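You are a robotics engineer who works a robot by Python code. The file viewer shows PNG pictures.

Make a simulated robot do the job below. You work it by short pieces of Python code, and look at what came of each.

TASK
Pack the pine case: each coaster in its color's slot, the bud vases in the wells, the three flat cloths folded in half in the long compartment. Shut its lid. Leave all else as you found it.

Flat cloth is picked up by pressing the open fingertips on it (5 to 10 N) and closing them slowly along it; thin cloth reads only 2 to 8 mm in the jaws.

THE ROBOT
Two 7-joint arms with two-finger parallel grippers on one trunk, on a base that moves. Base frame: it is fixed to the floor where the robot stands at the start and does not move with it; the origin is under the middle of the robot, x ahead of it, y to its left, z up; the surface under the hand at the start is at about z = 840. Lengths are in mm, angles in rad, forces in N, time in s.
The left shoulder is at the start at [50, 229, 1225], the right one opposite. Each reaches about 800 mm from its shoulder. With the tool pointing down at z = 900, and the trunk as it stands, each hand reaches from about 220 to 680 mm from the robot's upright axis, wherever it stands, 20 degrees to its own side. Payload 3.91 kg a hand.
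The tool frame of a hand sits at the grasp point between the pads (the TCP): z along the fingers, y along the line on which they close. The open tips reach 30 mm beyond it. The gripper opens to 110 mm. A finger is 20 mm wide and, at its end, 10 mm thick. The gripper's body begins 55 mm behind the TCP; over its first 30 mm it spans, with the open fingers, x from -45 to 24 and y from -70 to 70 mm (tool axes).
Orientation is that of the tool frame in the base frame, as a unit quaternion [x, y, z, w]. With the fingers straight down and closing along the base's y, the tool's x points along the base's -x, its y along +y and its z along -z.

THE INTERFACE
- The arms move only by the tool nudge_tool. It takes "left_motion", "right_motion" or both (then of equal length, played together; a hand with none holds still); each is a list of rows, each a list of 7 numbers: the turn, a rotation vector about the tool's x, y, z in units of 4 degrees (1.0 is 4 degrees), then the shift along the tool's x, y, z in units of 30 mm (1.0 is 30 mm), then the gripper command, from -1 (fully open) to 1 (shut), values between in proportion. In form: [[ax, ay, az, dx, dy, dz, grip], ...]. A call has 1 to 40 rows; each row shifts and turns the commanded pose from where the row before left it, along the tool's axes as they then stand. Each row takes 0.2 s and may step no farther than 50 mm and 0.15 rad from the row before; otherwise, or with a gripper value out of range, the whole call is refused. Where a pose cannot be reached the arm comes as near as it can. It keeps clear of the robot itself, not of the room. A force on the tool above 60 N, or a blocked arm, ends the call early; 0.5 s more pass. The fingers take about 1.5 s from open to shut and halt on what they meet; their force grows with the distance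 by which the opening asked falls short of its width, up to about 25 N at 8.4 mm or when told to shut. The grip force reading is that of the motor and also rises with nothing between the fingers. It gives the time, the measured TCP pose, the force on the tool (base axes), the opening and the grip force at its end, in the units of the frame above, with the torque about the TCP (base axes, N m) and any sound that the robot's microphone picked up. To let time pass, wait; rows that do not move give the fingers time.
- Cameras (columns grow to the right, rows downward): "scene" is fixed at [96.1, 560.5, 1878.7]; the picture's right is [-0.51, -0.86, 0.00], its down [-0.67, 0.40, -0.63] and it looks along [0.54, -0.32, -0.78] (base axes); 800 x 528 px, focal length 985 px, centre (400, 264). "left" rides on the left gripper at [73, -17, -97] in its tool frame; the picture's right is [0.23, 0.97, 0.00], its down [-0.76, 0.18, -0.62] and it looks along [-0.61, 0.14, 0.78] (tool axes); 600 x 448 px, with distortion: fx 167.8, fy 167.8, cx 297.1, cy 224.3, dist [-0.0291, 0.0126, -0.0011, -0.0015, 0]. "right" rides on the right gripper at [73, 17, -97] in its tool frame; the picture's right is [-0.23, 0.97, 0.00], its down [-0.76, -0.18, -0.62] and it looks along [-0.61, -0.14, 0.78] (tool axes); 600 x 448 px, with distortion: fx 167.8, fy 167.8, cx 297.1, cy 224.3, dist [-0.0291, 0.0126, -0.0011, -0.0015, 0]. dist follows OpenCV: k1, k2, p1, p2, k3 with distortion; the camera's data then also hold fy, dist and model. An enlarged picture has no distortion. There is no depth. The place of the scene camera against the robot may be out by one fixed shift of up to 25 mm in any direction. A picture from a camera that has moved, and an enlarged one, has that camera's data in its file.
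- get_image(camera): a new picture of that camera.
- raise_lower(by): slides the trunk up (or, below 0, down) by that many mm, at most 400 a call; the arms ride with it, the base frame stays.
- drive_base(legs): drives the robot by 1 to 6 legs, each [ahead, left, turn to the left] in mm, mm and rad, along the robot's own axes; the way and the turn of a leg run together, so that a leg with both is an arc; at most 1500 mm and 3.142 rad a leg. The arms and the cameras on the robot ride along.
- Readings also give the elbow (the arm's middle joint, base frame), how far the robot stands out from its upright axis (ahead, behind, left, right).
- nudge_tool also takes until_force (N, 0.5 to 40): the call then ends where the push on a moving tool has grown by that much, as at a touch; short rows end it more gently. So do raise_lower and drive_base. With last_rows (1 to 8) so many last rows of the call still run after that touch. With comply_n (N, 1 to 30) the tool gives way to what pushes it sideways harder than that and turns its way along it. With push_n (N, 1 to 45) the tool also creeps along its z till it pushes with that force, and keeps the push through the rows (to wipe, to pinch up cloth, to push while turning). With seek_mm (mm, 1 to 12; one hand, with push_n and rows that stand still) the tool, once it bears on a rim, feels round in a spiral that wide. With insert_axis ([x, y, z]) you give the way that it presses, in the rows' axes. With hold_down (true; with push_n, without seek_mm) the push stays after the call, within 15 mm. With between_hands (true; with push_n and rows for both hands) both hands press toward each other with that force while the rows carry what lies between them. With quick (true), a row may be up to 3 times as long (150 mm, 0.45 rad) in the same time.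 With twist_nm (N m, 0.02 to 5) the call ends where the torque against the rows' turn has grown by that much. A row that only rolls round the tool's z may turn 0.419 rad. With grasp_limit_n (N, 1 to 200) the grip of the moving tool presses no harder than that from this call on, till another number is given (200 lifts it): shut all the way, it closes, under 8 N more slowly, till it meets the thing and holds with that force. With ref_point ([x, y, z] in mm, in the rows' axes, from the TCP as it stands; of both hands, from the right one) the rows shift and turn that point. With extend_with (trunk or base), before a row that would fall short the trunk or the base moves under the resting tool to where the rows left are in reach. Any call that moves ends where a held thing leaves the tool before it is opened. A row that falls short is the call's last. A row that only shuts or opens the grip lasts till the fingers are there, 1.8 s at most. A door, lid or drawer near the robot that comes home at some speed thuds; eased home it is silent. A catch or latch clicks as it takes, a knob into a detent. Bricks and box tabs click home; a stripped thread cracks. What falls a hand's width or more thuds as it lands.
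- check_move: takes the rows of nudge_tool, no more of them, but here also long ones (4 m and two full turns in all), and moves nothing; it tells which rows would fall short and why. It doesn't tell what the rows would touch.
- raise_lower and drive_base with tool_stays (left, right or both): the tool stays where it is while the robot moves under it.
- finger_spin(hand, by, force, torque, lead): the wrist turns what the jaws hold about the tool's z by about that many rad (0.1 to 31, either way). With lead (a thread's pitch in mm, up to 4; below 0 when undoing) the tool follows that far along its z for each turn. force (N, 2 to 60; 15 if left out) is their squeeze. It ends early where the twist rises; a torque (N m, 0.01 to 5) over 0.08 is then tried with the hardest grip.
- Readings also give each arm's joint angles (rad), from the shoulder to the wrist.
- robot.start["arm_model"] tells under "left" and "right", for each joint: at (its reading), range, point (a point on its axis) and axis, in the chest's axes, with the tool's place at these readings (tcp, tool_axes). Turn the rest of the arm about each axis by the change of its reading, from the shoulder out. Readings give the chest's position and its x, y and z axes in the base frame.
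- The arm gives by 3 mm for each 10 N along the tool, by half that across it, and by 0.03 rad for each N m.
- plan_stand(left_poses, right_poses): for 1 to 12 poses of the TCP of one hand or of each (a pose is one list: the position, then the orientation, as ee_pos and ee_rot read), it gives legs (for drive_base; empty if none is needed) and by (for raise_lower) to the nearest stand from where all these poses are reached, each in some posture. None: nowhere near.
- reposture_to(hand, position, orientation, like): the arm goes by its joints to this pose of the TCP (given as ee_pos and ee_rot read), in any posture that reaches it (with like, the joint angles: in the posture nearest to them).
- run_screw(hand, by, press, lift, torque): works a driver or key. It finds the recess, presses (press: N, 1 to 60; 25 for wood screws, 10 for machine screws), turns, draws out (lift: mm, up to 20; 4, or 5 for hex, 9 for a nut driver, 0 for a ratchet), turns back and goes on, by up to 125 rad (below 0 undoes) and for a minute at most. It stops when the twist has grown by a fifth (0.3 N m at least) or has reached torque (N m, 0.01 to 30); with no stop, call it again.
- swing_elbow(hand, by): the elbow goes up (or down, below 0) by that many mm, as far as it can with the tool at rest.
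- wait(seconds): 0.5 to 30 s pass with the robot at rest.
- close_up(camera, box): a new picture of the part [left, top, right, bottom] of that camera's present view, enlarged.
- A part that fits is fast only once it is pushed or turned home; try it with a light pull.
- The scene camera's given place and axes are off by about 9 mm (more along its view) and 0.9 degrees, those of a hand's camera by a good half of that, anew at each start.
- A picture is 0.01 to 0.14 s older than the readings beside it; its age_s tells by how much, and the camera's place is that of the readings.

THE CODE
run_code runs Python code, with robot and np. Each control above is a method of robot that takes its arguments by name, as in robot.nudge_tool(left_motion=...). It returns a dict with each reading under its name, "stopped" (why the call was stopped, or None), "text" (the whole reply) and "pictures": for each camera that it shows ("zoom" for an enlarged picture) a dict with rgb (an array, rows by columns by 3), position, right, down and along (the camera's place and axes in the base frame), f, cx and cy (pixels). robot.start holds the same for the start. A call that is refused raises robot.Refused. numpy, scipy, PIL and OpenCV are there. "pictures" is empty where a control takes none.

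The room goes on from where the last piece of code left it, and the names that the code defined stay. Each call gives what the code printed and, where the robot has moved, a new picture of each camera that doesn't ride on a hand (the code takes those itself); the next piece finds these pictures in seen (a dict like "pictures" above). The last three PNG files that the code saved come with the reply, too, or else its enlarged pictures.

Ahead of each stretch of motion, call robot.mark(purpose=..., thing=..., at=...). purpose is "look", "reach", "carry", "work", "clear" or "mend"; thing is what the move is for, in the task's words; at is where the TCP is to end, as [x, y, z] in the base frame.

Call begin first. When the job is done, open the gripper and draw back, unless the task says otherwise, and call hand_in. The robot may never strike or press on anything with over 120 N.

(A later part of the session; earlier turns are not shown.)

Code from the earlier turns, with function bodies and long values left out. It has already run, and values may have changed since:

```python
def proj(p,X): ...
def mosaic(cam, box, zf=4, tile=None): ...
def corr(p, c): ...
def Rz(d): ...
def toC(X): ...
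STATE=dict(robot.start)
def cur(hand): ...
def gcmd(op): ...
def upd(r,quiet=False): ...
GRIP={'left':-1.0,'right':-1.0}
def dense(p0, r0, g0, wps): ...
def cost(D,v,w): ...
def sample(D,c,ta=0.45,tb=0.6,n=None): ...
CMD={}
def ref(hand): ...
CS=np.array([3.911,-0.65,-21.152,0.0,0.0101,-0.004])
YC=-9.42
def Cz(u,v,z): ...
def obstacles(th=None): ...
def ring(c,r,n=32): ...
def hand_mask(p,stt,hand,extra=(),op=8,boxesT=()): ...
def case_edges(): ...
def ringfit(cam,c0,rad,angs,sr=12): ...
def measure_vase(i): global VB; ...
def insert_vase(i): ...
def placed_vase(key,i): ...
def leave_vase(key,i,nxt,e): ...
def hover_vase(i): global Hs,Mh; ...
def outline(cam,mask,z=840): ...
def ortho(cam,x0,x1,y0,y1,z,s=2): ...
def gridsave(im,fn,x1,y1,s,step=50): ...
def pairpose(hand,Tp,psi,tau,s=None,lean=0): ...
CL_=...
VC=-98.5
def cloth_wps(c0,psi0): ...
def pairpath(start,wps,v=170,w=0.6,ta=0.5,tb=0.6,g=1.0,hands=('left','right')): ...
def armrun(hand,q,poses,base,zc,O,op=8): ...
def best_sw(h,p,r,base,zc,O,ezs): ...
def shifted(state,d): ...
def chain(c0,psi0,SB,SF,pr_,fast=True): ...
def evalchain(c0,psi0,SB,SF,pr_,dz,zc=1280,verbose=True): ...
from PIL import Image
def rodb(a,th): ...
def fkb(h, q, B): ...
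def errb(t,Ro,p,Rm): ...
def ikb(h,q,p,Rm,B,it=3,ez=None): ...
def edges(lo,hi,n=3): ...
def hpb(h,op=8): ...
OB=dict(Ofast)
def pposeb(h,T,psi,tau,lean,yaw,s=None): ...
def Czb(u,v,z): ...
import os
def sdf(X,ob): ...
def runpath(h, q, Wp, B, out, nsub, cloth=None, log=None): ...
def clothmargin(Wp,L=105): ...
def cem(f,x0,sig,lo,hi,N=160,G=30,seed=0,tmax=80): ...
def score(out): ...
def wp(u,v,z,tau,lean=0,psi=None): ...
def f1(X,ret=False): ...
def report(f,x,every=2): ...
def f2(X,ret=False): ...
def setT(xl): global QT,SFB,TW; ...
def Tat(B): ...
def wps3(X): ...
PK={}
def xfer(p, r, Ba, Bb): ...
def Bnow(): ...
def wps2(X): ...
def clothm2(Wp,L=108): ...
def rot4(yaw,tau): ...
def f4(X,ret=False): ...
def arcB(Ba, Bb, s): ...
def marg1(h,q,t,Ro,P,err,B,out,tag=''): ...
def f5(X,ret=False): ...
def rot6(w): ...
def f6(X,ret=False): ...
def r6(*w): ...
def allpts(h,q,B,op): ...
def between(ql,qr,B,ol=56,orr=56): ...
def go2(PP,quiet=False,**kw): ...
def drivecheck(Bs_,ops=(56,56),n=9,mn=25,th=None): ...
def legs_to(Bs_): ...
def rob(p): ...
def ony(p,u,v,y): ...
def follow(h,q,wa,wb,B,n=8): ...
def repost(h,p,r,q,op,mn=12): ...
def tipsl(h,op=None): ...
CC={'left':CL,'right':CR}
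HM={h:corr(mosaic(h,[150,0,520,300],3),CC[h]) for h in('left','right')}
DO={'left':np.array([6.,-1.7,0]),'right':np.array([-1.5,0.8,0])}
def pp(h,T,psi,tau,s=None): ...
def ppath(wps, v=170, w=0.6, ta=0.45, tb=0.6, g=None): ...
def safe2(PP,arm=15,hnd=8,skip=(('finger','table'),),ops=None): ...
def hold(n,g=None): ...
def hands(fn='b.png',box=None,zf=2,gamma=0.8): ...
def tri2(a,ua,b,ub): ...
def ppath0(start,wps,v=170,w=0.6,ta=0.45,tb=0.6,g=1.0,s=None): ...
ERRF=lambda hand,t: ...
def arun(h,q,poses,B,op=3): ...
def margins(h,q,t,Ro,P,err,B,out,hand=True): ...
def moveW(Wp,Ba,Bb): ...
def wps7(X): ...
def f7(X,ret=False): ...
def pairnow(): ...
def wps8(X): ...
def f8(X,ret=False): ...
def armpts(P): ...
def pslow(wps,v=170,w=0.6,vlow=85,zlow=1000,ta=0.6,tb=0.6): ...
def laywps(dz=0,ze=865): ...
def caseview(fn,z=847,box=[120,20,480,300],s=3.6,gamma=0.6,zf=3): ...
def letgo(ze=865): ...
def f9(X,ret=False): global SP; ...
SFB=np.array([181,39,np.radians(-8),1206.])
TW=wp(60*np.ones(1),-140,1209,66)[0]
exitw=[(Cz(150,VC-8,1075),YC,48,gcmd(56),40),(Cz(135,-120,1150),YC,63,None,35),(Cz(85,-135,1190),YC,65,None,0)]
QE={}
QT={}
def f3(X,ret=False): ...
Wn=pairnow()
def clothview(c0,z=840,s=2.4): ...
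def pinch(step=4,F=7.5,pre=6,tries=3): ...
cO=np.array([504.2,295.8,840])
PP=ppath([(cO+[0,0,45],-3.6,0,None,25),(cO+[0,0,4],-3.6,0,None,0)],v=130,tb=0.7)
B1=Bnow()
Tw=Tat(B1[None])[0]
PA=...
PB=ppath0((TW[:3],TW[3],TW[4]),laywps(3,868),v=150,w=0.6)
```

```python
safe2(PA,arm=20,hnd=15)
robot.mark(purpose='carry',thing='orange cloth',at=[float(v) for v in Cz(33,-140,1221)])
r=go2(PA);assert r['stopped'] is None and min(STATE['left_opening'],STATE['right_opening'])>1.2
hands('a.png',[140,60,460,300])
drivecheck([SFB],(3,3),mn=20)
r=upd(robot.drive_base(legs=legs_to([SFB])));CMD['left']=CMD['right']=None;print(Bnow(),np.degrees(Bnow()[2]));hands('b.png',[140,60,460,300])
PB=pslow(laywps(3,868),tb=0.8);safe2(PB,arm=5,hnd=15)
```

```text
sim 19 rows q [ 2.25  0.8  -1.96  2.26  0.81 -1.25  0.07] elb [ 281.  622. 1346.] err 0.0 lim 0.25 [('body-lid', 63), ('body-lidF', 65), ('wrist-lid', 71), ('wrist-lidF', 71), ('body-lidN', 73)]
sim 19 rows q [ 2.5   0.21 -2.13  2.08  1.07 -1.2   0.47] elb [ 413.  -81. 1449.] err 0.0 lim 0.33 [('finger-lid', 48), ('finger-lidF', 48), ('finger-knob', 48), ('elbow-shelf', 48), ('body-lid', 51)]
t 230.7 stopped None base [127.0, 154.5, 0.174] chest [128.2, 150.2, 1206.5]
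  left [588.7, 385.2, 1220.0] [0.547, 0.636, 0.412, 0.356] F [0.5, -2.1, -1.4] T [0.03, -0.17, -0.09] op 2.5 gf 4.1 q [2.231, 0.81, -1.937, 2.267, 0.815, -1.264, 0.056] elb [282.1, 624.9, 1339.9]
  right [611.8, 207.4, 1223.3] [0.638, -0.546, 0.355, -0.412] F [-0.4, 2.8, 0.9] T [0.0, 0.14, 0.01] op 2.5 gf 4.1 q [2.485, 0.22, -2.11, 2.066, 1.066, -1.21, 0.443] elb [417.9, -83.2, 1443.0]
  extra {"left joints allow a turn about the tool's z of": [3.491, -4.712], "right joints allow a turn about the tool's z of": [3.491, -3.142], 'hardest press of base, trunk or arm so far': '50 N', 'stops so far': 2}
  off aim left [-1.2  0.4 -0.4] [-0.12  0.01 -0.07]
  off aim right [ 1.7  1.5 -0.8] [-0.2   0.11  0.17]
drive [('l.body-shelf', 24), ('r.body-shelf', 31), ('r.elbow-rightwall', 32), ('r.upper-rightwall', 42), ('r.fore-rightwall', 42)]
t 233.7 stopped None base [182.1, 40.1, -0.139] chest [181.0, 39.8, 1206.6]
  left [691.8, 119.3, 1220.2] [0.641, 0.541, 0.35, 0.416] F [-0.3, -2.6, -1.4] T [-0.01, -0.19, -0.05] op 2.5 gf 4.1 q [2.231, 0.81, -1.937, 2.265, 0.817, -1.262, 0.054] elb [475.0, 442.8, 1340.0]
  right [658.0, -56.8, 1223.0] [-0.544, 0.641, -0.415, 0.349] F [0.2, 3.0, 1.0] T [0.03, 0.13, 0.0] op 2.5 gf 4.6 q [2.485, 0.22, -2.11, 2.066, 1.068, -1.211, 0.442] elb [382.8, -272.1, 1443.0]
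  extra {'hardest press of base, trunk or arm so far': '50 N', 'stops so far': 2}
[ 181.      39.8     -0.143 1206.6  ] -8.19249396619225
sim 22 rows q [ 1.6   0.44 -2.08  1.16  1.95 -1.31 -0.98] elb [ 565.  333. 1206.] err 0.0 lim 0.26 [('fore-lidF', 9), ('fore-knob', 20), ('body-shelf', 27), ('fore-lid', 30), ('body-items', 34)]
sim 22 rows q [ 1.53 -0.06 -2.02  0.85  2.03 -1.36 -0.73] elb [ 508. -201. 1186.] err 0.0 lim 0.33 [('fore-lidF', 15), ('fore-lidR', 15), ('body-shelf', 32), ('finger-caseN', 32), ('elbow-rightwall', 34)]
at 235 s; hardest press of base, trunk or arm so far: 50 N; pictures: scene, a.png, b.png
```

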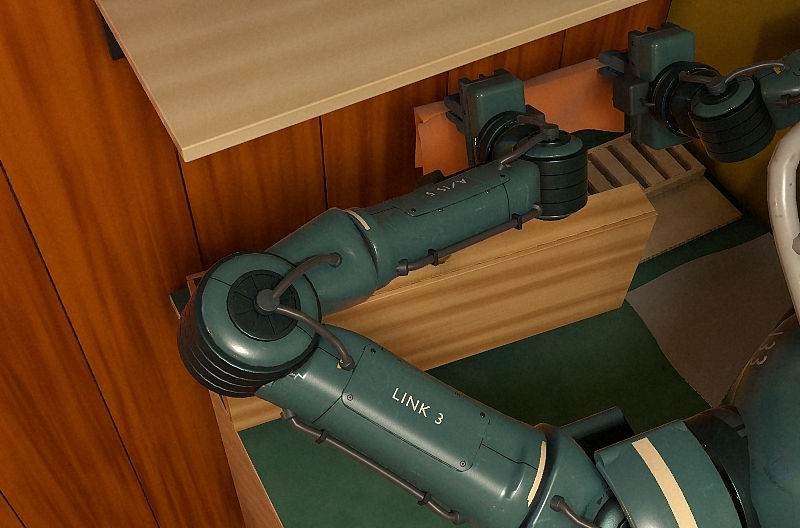

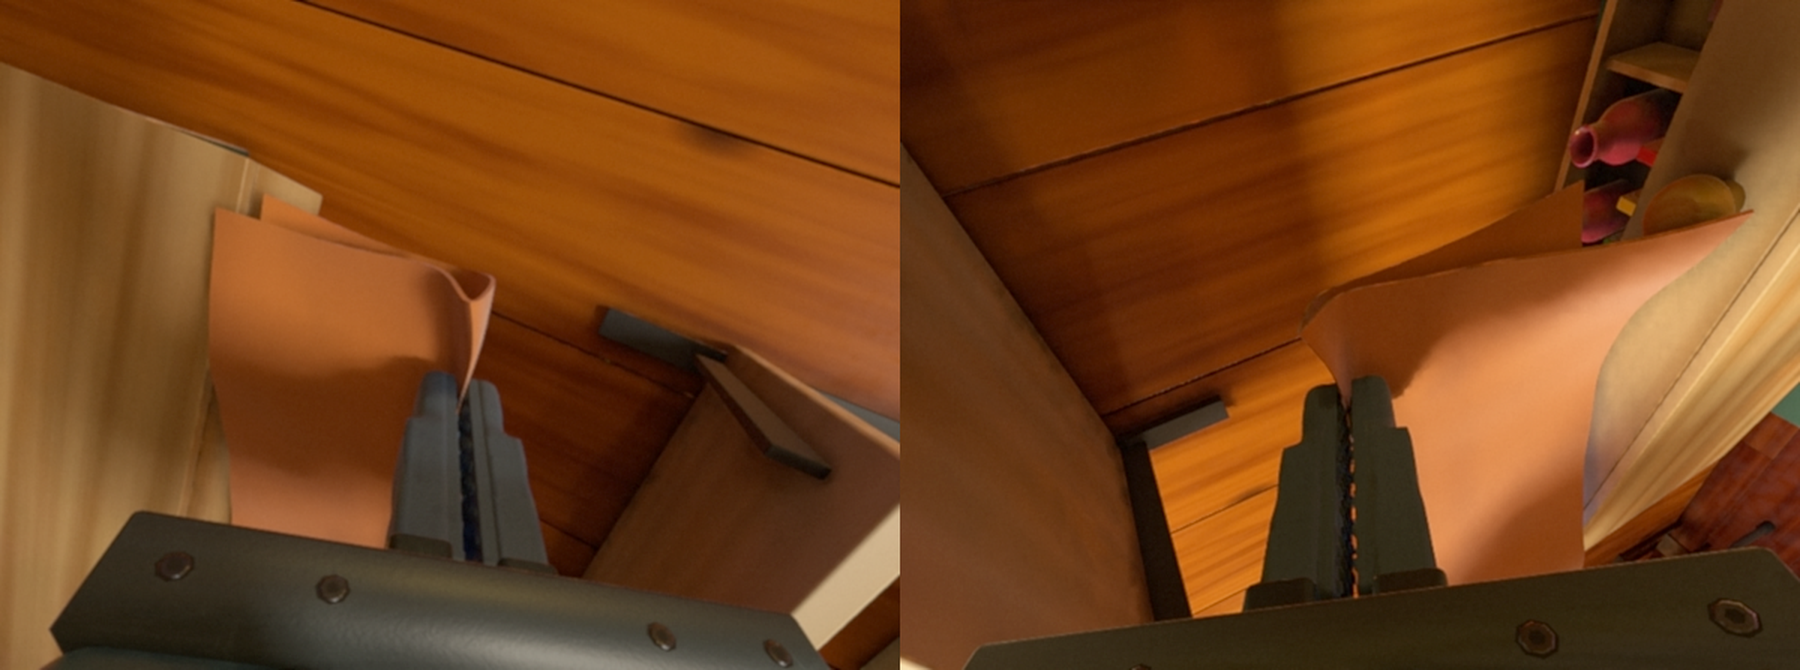

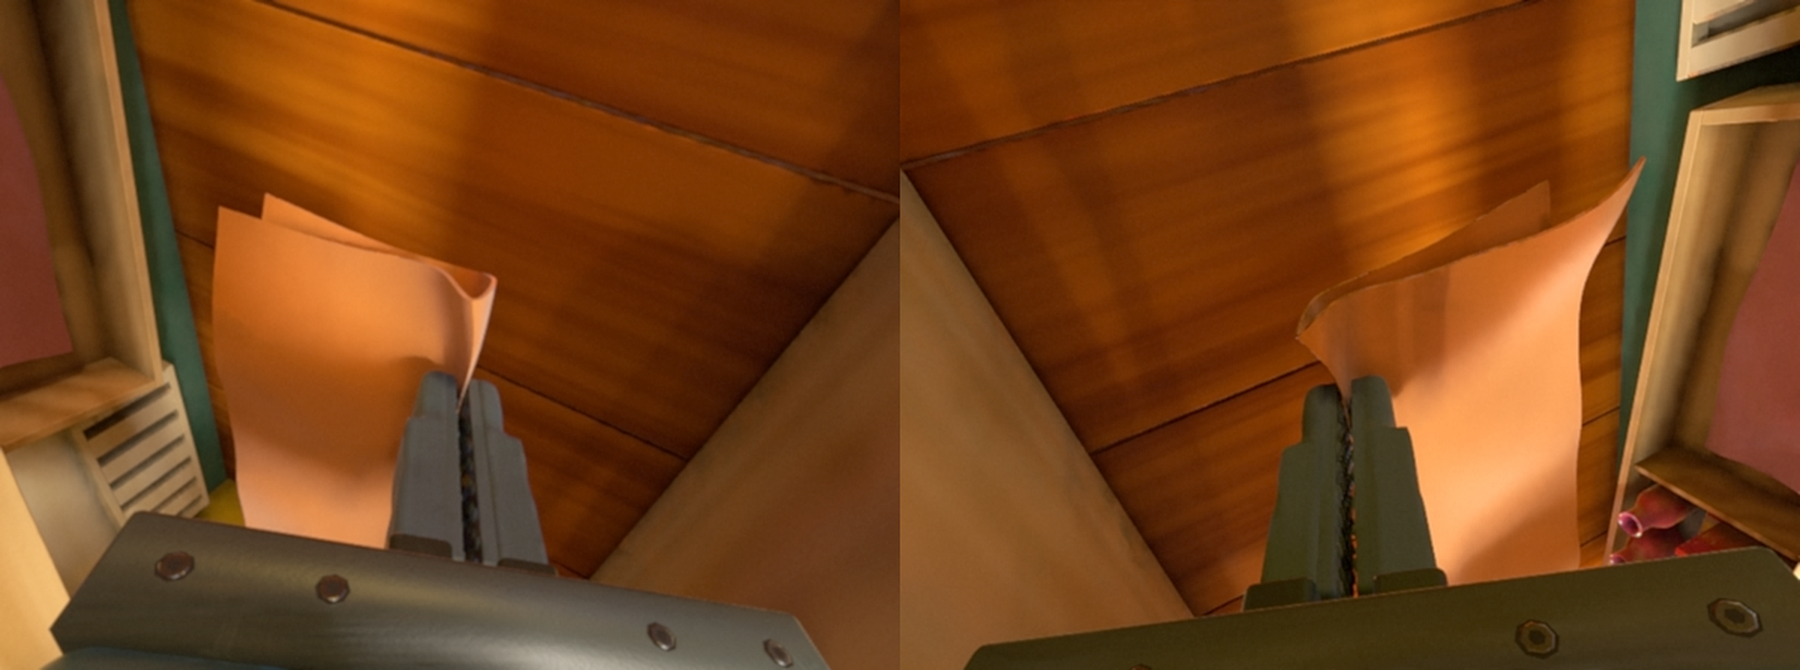

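```python
SP=89
PB=pslow(laywps(4,868),tb=0.8);safe2(PB,arm=5,hnd=15)
robot.mark(purpose='carry',thing='orange cloth',at=[float(v) for v in Cz(59,VC,897)])
r=go2(PB);print(r['text'][-100:]);caseview('a.png',z=850);hands('b.png',[220,110,440,275],gamma=0.55)
```

```text
sim 22 rows q [ 1.6   0.44 -2.08  1.16  1.95 -1.31 -0.98] elb [ 565.  332. 1206.] err 0.0 lim 0.26 [('fore-lidF', 9), ('fore-knob', 19), ('body-shelf', 27), ('fore-lid', 30), ('body-items', 35)]
sim 22 rows q [ 1.53 -0.07 -2.02  0.84  2.03 -1.36 -0.73] elb [ 508. -200. 1185.] err 0.0 lim 0.33 [('fore-lidF', 14), ('fore-lidR', 14), ('body-shelf', 32), ('finger-caseN', 32), ('elbow-rightwall', 34)]
t 240.2 stopped None base [182.2, 39.9, -0.139] chest [181.2, 39.9, 1206.7]
  left [726.2, 155.6, 896.3] [0.758, 0.643, -0.073, -0.086] F [-0.2, -1.0, -0.2] T [0.04, 0.0, -0.02] op 2.5 gf 3.8 q [1.592, 0.44, -2.065, 1.161, 1.937, -1.321, -0.974] elb [565.0, 333.1, 1202.8]
  right [690.0, -18.9, 900.3] [-0.644, 0.757, 0.087, -0.07] F [0.4, 0.9, -0.2] T [-0.01, 0.02, 0.02] op 2.5 gf 4.2 q [1.513, -0.054, -1.977, 0.852, 1.981, -1.372, -0.723] elb [506.8, -203.1, 1181.2]
  extra {"left joints allow a turn about the tool's z of": [1.92, -4.014], "right joints allow a turn about the tool's z of": [3.84, -2.269], 'hardest press of base, trunk or arm so far': '50 N', 'stops so far': 2}
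  off aim left [ 0.5  0.4 -0.1] [-0.01 -0.05  0.04]
  off aim right [0.1 0.4 0.2] [ 0.31 -0.24  0.16]
, 0.9898, 0.0], [0.0001, 0.0, 1.0]]
hardest press of base, trunk or arm so far: 50 N
stops so far: 2
at 240 s; hardest press of base, trunk or arm so far: 50 N; pictures: scene, a.png, b.png
```

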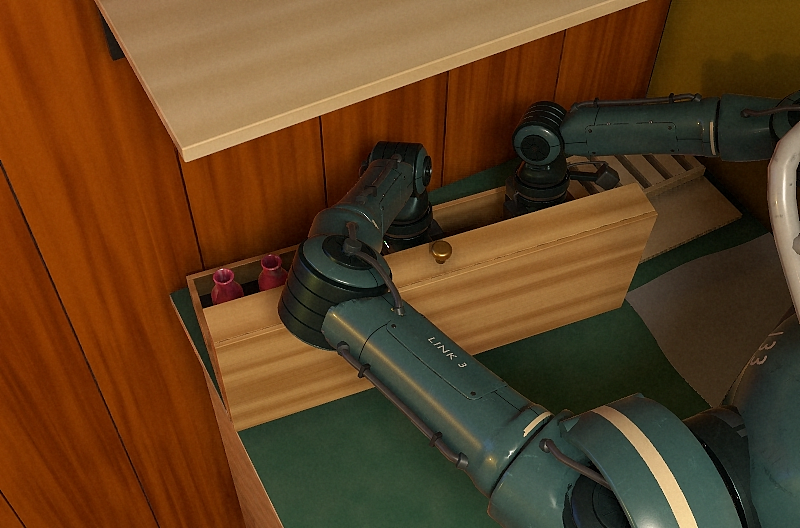

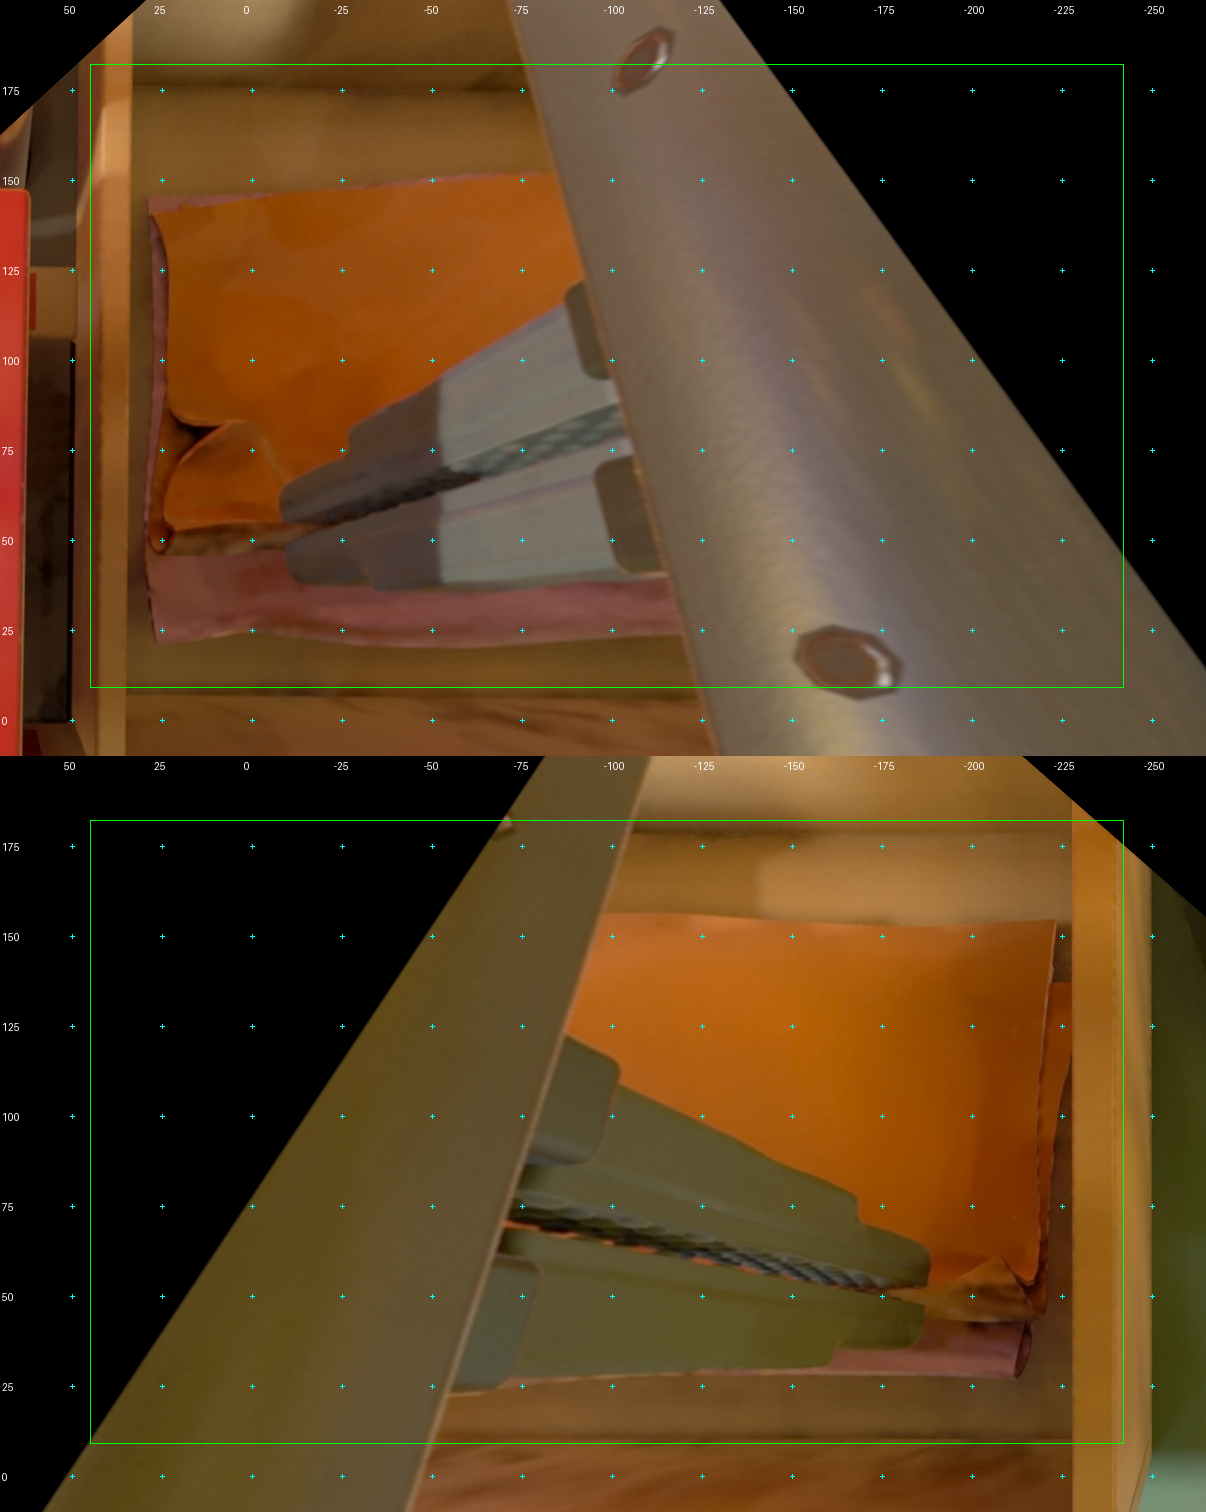

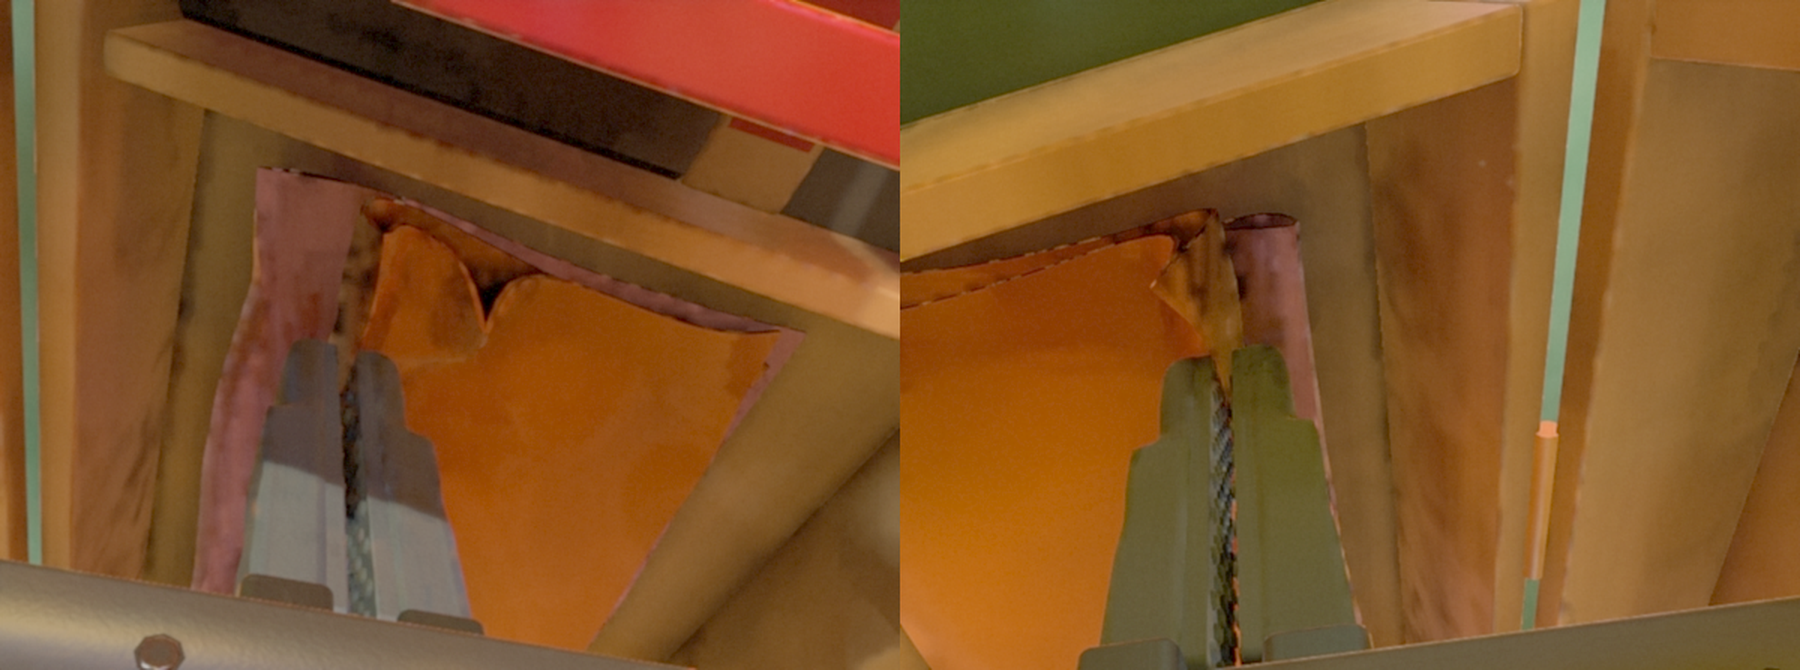

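```python
def letgo(ze,drag=5):
    W_=[(Cz(52-drag,VC,ze),-14.3,1.0,0),(Cz(51.5-drag,VC,ze),-14.4,gcmd(8),0),(Cz(48-drag,VC,ze+1),-15.2,gcmd(14),2),(Cz(39,VC,ze+2),-16.5,gcmd(21),4),(Cz(44,VC,ze+30),-13,gcmd(28),12),(Cz(112,VC,1000),18,gcmd(52),0)]
    Ds={h:dense(*ref(h),1.0,[(*pp(h,a,YC,c),gg,bl) for a,c,gg,bl in W_]) for h in('left','right')}
    c=np.max([cost(D,np.interp(D[1:,2],[ze+36,ze+70],[15,140]),0.6) for D in Ds.values()],0);P_={h:sample(D,c,0.3,0.5) for h,D in Ds.items()}
    return {h:[(p,r,1.0 if (1-g)*55<6 else g) for p,r,g in v] for h,v in P_.items()}
PP=letgo(868);print([(toC(p+r.apply([0,0,30]))[[0,2]].round(),round((1-g)*55)) for p,r,g in PP['right']]);safe2(PP,arm=4,hnd=8)
robot.mark(purpose='clear',thing='orange cloth',at=[float(v) for v in Cz(103,VC,1028)])
r=go2(PP);print(r['text'][-100:]);caseview('a.png',z=850,box=[120,60,480,300]);hands('b.png',[160,70,460,295],gamma=0.55)
```

```text
[(array([ 50., -29.]), 0), (array([ 47., -29.]), 0), (array([ 44., -28.]), 11), (array([ 40., -27.]), 17), (array([ 39., -25.]), 21), (array([ 39., -22.]), 22), (array([ 40., -19.]), 23), (array([ 41., -13.]), 24), (array([44., -1.]), 28), (array([56., 20.]), 33), (array([71., 41.]), 38), (array([85., 63.]), 43), (array([99., 84.]), 48), (array([108.,  98.]), 51), (array([111., 103.]), 52)]
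sim 15 rows q [ 1.92  0.62 -2.07  1.57  1.61 -1.08 -0.65] elb [ 535.  388. 1287.] err 0.0 lim 0.49 [('fore-lidF', 7), ('finger-caseN', 17), ('fore-knob', 19), ('fore-lid', 28), ('finger-lidN', 28)]
sim 15 rows q [ 1.89  0.07 -2.03  1.3   1.7  -1.14 -0.35] elb [ 492. -240. 1295.] err 0.1 lim 0.34 [('finger-caseN', 10), ('fore-lidF', 13), ('fore-lidR', 13), ('finger-lidN', 22), ('body-lidF', 31)]
t 243.6 stopped None base [182.2, 39.9, -0.139] chest [181.1, 39.8, 1206.6]
  left [769.0, 148.2, 1027.8] [0.754, 0.637, 0.102, 0.12] F [0.0, 0.0, -0.7] T [-0.01, -0.03, -0.01] op 51.1 gf 0.1 q [1.915, 0.623, -2.068, 1.574, 1.597, -1.086, -0.654] elb [534.1, 389.1, 1286.1]
  right [733.9, -26.9, 1031.9] [-0.639, 0.753, -0.118, 0.1] F [-0.3, 0.0, 0.1] T [0.0, -0.04, 0.0] op 50.4 gf 0.1 q [1.901, 0.063, -2.047, 1.297, 1.726, -1.126, -0.356] elb [491.0, -238.2, 1299.0]
  extra {"left joints allow a turn about the tool's z of": [2.269, -3.665], "right joints allow a turn about the tool's z of": [3.491, -2.618], 'hardest press of base, trunk or arm so far': '50 N', 'stops so far': 2}
  off aim left [-0.1  0.2  0.1] [ 0.03 -0.14 -0.19]
  off aim right [ 0.6 -0.4  0.5] [0.02 0.2  0.05]
9898, 0.0001], [0.0, -0.0001, 1.0]]
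hardest press of base, trunk or arm so far: 50 N
stops so far: 2
at 244 s; hardest press of base, trunk or arm so far: 50 N; pictures: scene, a.png, b.png
```

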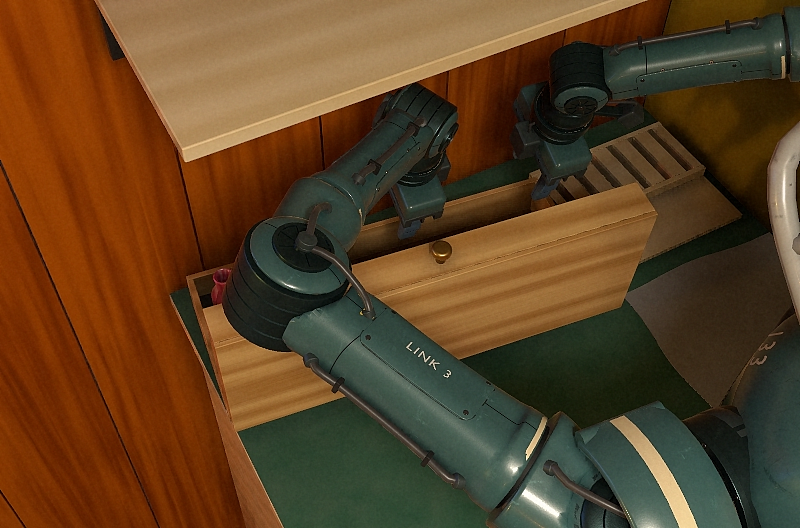

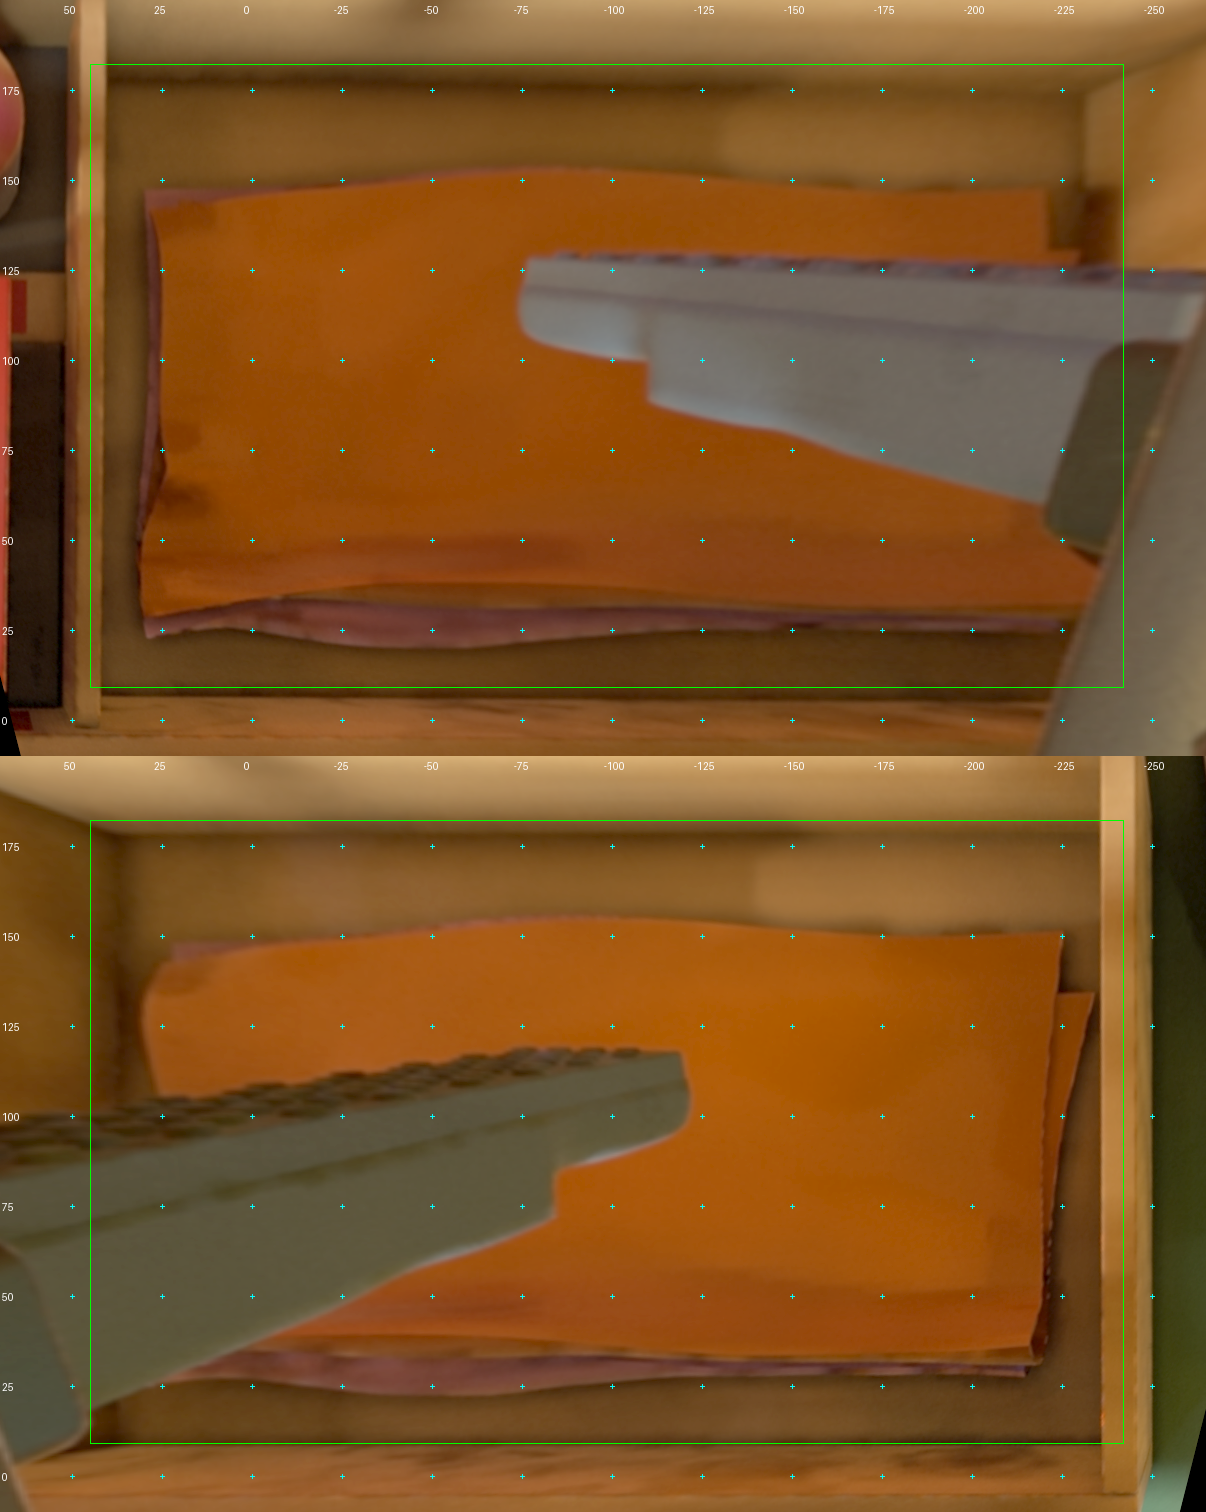

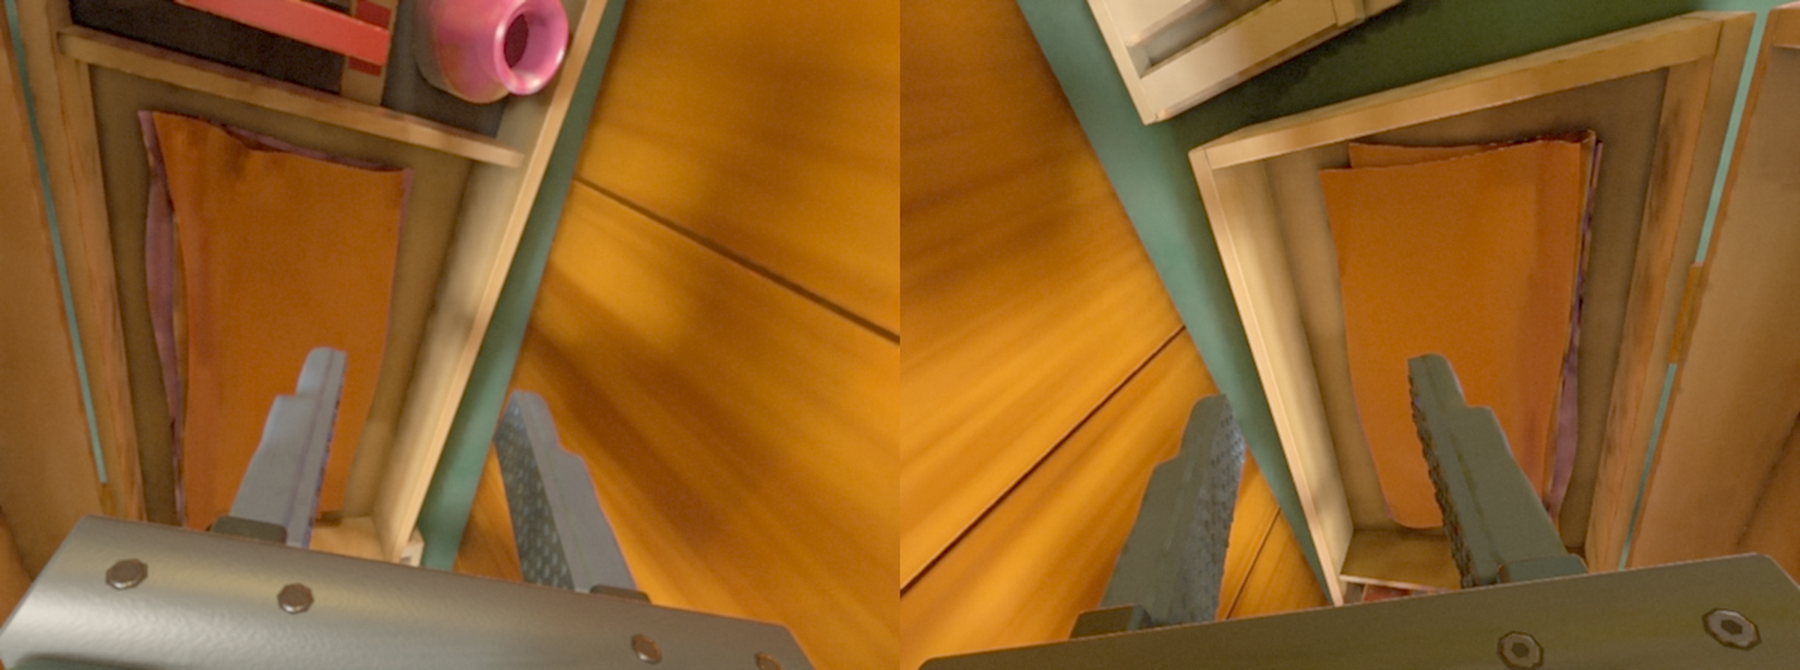

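```python
def zoomat(h,P,w=70):
    p=robot.get_image(camera=h)['pictures'][h];c=corr(p,CC[h]);u,v=proj(c,np.array(P)+Rz(YC)@DO[h])[0];b=[int(u-w/2),int(v-w*0.373),int(u+w/2),int(v+w*0.373)]
    ims=[robot.close_up(camera=h,box=b)['pictures']['zoom']['rgb'].astype(float) for _ in range(2)];im=np.mean(ims,0);im=im/np.percentile(im,99.5);return (255*np.clip(im,0,1)**0.75).astype(np.uint8)
A_=np.hstack([zoomat('left',Cz(90,15,852),110),zoomat('right',Cz(90,-215,852),110)]);B_=np.hstack([zoomat('right',Cz(110,0,852),70),zoomat('left',Cz(110,-200,852),70)])
Image.fromarray(np.vstack([A_,B_])).resize((1650,1232),Image.LANCZOS).save('a.png')
```

```text
at 244 s; hardest press of base, trunk or arm so far: 50 N; pictures: a.png
```

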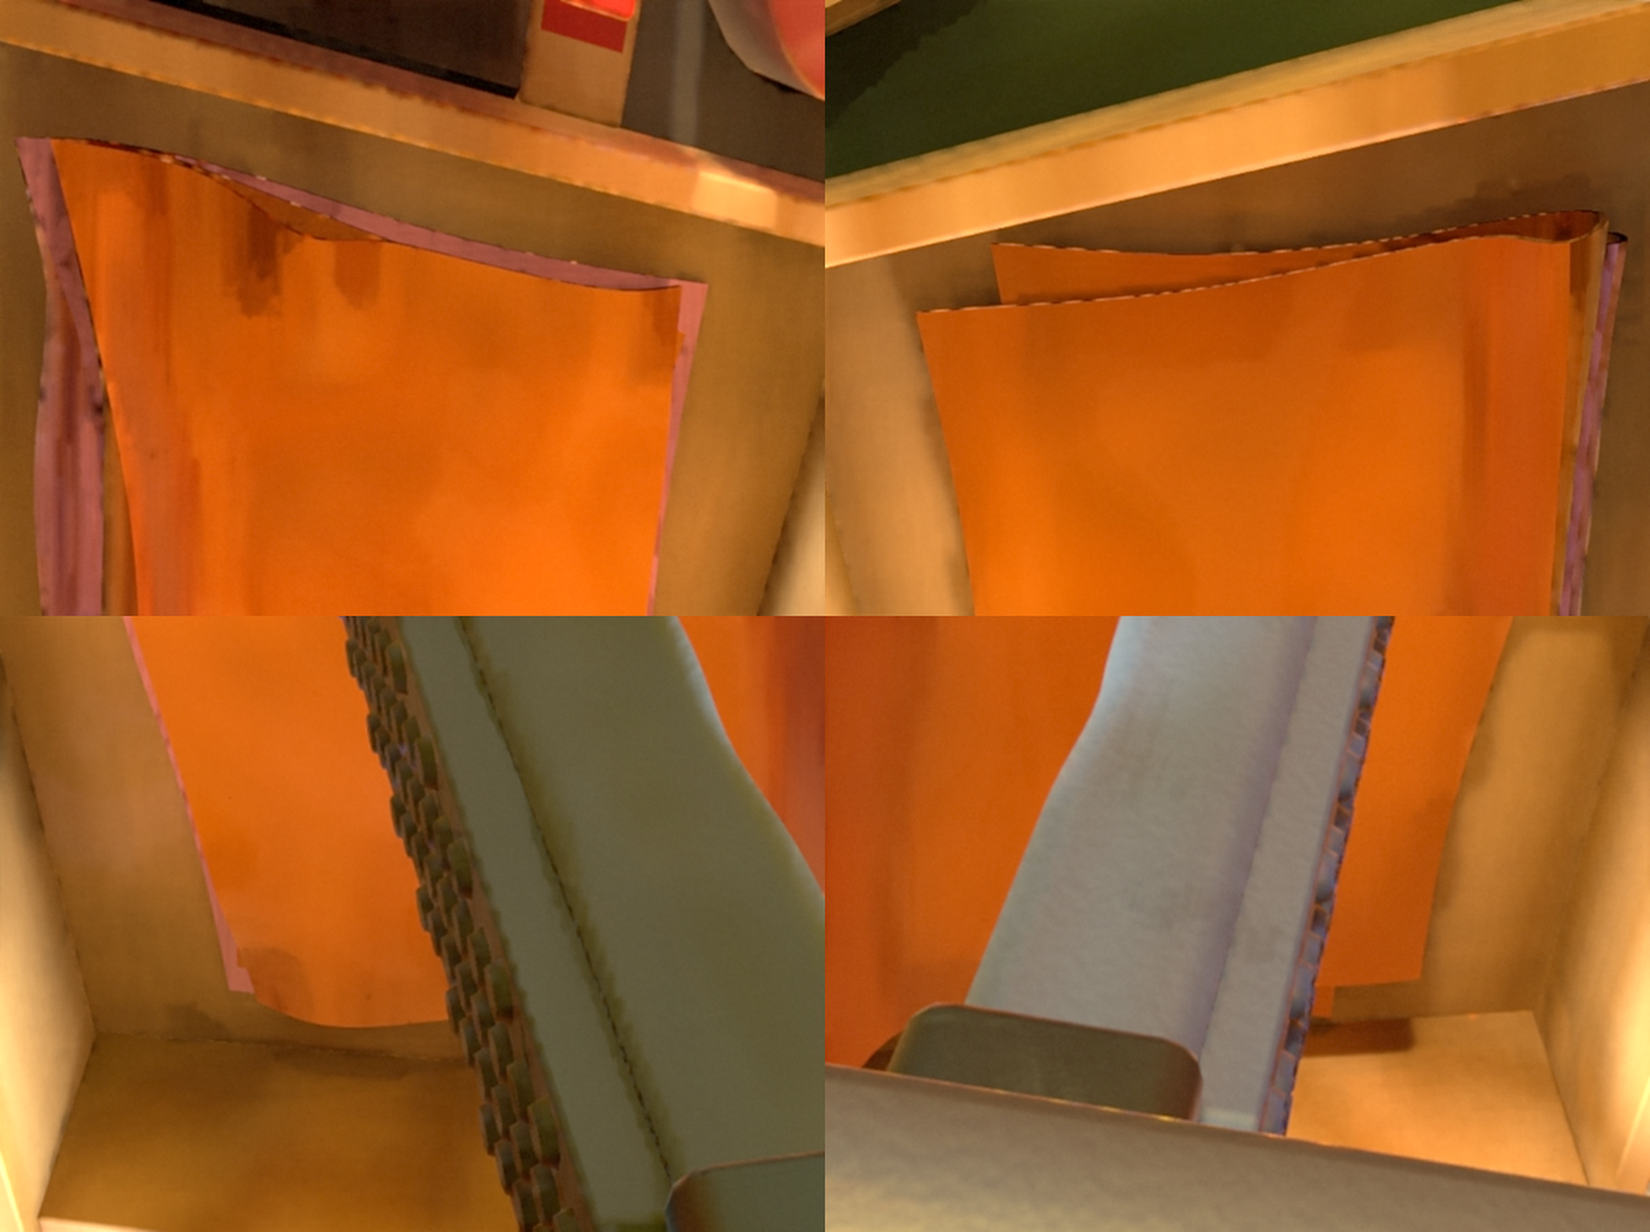

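```python
SP=90;B1=Bnow();SFB[3]=B1[3]
_ob2=obstacles
def obstacles(th=None):
    O=_ob2(th);O['doorframe']=(np.zeros(3),np.eye(3),[-900,-450,0],[235,-338,2100]);return O
OB['doorframe']=obstacles()['doorframe']
_mg=margins
def margins(h,q,t,Ro,P,err,B,out,hand=True):
    _mg(h,q,t,Ro,P,err,B,out,hand)
    if h=='right': X,rad=armpts(P);out['rdoor']=np.minimum(out.get('rdoor',1e9),(sdf(X,OB['doorframe'])-rad).min(1)-25)
PE=ppath(exitw,v=200,w=0.7)
for h in DO:
    QE[h],t=arun(h,np.array(STATE[h+'_joint angles']),PE[h],B1,56);print(h,t)
    QT[h]=follow(h,QE[h],np.r_[Cz(85,-135,1190),YC,65,0],TW,SFB,3)
PC,PPSI=CL_['grey'][0],-93.6
PK['grey']=cem(f3,[52,156,-50,0,0,0,0,-15],[25,25,8,25,25,25,8,8],[-100,0,-90,-150,-150,-150,-40,-40],[180,450,40,150,150,150,40,40],N=100,G=60,tmax=50);report(f3,PK['grey'],2)
B_,W_=wps3(np.array([PK['grey']]));print(W_[0].round())
gridsave(ortho(corr(mosaic('scene',[560,200,800,460],3),CS),330,680,-400,-50,840,2.4),'a.png',680,-50,2.4)
```

```text
left elb [ 481.  435. 1341.] err 0.0 lim 0.33(4, 10) arm [('fore-shelf', 40), ('wrist-shelf', 42), ('fore-bracketL', 42)] hand [('body-shelf', 40), ('body-knob', 41)]
right elb [ 398. -263. 1434.] err 0.0 lim 0.35(3, 6) arm [('fore-shelf', 36), ('elbow-rightwall', 42), ('upper-rightwall', 52)] hand [('body-shelf', 37), ('body-lidF', 38)]
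gens 60 best -28.5
[60, 173, -54, 0, 0, 0, 0, -37]
[(-12, 'rdoor'), (-6, 'lshelf'), (-3, 'llim'), (0, 'llid'), (0, 'rwall'), (4, 'rlim'), (29, 'lerr'), (36, 'rerr'), (54, 'scan'), (55, 'lhshelf')]
  l uvz [-179. -422.] 1183.0 tau 52.0 q [ 2.3   0.8  -2.01  2.13  1.15 -1.1  -0.19] elb [ 548.  246. 1352.] wr [ 406.  -17. 1318.]
  l uvz [-165. -424.] 1130.0 tau 24.0 q [ 2.19  0.66 -2.03  1.69  1.76 -1.16 -0.83] elb [ 542.  196. 1349.] wr [ 479.  -98. 1331.]
  l uvz [-150. -426.] 1077.0 tau -4.0 q [ 1.96  0.33 -2.04  1.03  2.07 -1.55 -1.34] elb [ 507.   89. 1311.] wr [ 536. -210. 1297.]
  l uvz [-135. -428.] 1024.0 tau -2.0 q [ 1.85  0.31 -2.05  0.94  2.02 -1.46 -1.52] elb [ 508.   74. 1279.] wr [ 551. -222. 1244.]
  l uvz [-120. -430.] 971.0 tau -1.0 q [ 1.72  0.26 -2.05  0.81  1.98 -1.38 -1.72] elb [ 501.   57. 1244.] wr [ 565. -232. 1191.]
  l uvz [-112. -431.] 892.0 tau 0.0 q [ 1.55  0.19 -2.05  0.63  1.96 -1.28 -1.87] elb [ 487.   40. 1192.] wr [ 572. -238. 1113.]
  r uvz [-179. -422.] 1183.0 tau 52.0 q [ 2.46  0.19 -2.1   1.93  1.37 -1.15  0.28] elb [ -12. -189. 1439.] wr [ 251. -108. 1318.]
  r uvz [-165. -424.] 1130.0 tau 24.0 q [ 2.26  0.14 -2.04  1.57  1.85 -1.25 -0.06] elb [  24. -215. 1397.] wr [ 314. -169. 1331.]
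  r uvz [-150. -426.] 1077.0 tau -4.0 q [ 2.    0.08 -1.98  1.15  2.18 -1.45 -0.29] elb [  65. -238. 1327.] wr [ 363. -258. 1297.]
  r uvz [-135. -428.] 1024.0 tau -2.0 q [ 1.93  0.04 -2.05  1.17  2.14 -1.33 -0.12] elb [  79. -237. 1308.] wr [ 373. -246. 1244.]
  r uvz [-120. -430.] 971.0 tau -1.0 q [ 1.86 -0.03 -2.11  1.14  2.1  -1.23  0.04] elb [  99. -230. 1284.] wr [ 385. -233. 1191.]
  r uvz [-112. -431.] 892.0 tau 0.0 q [ 1.71 -0.09 -2.19  1.06  2.04 -1.11  0.12] elb [ 119. -223. 1238.] wr [ 392. -226. 1113.]
[[ 410. -210. 1209.  -56.   66.    0.]
 [ 446. -221. 1077.  -75.   -4.    0.]
 [ 482. -232.  945.  -94.    0.    0.]
 [ 482. -232.  840.  -94.    0.    0.]]
at 244 s; hardest press of base, trunk or arm so far: 50 N; pictures: a.png
```

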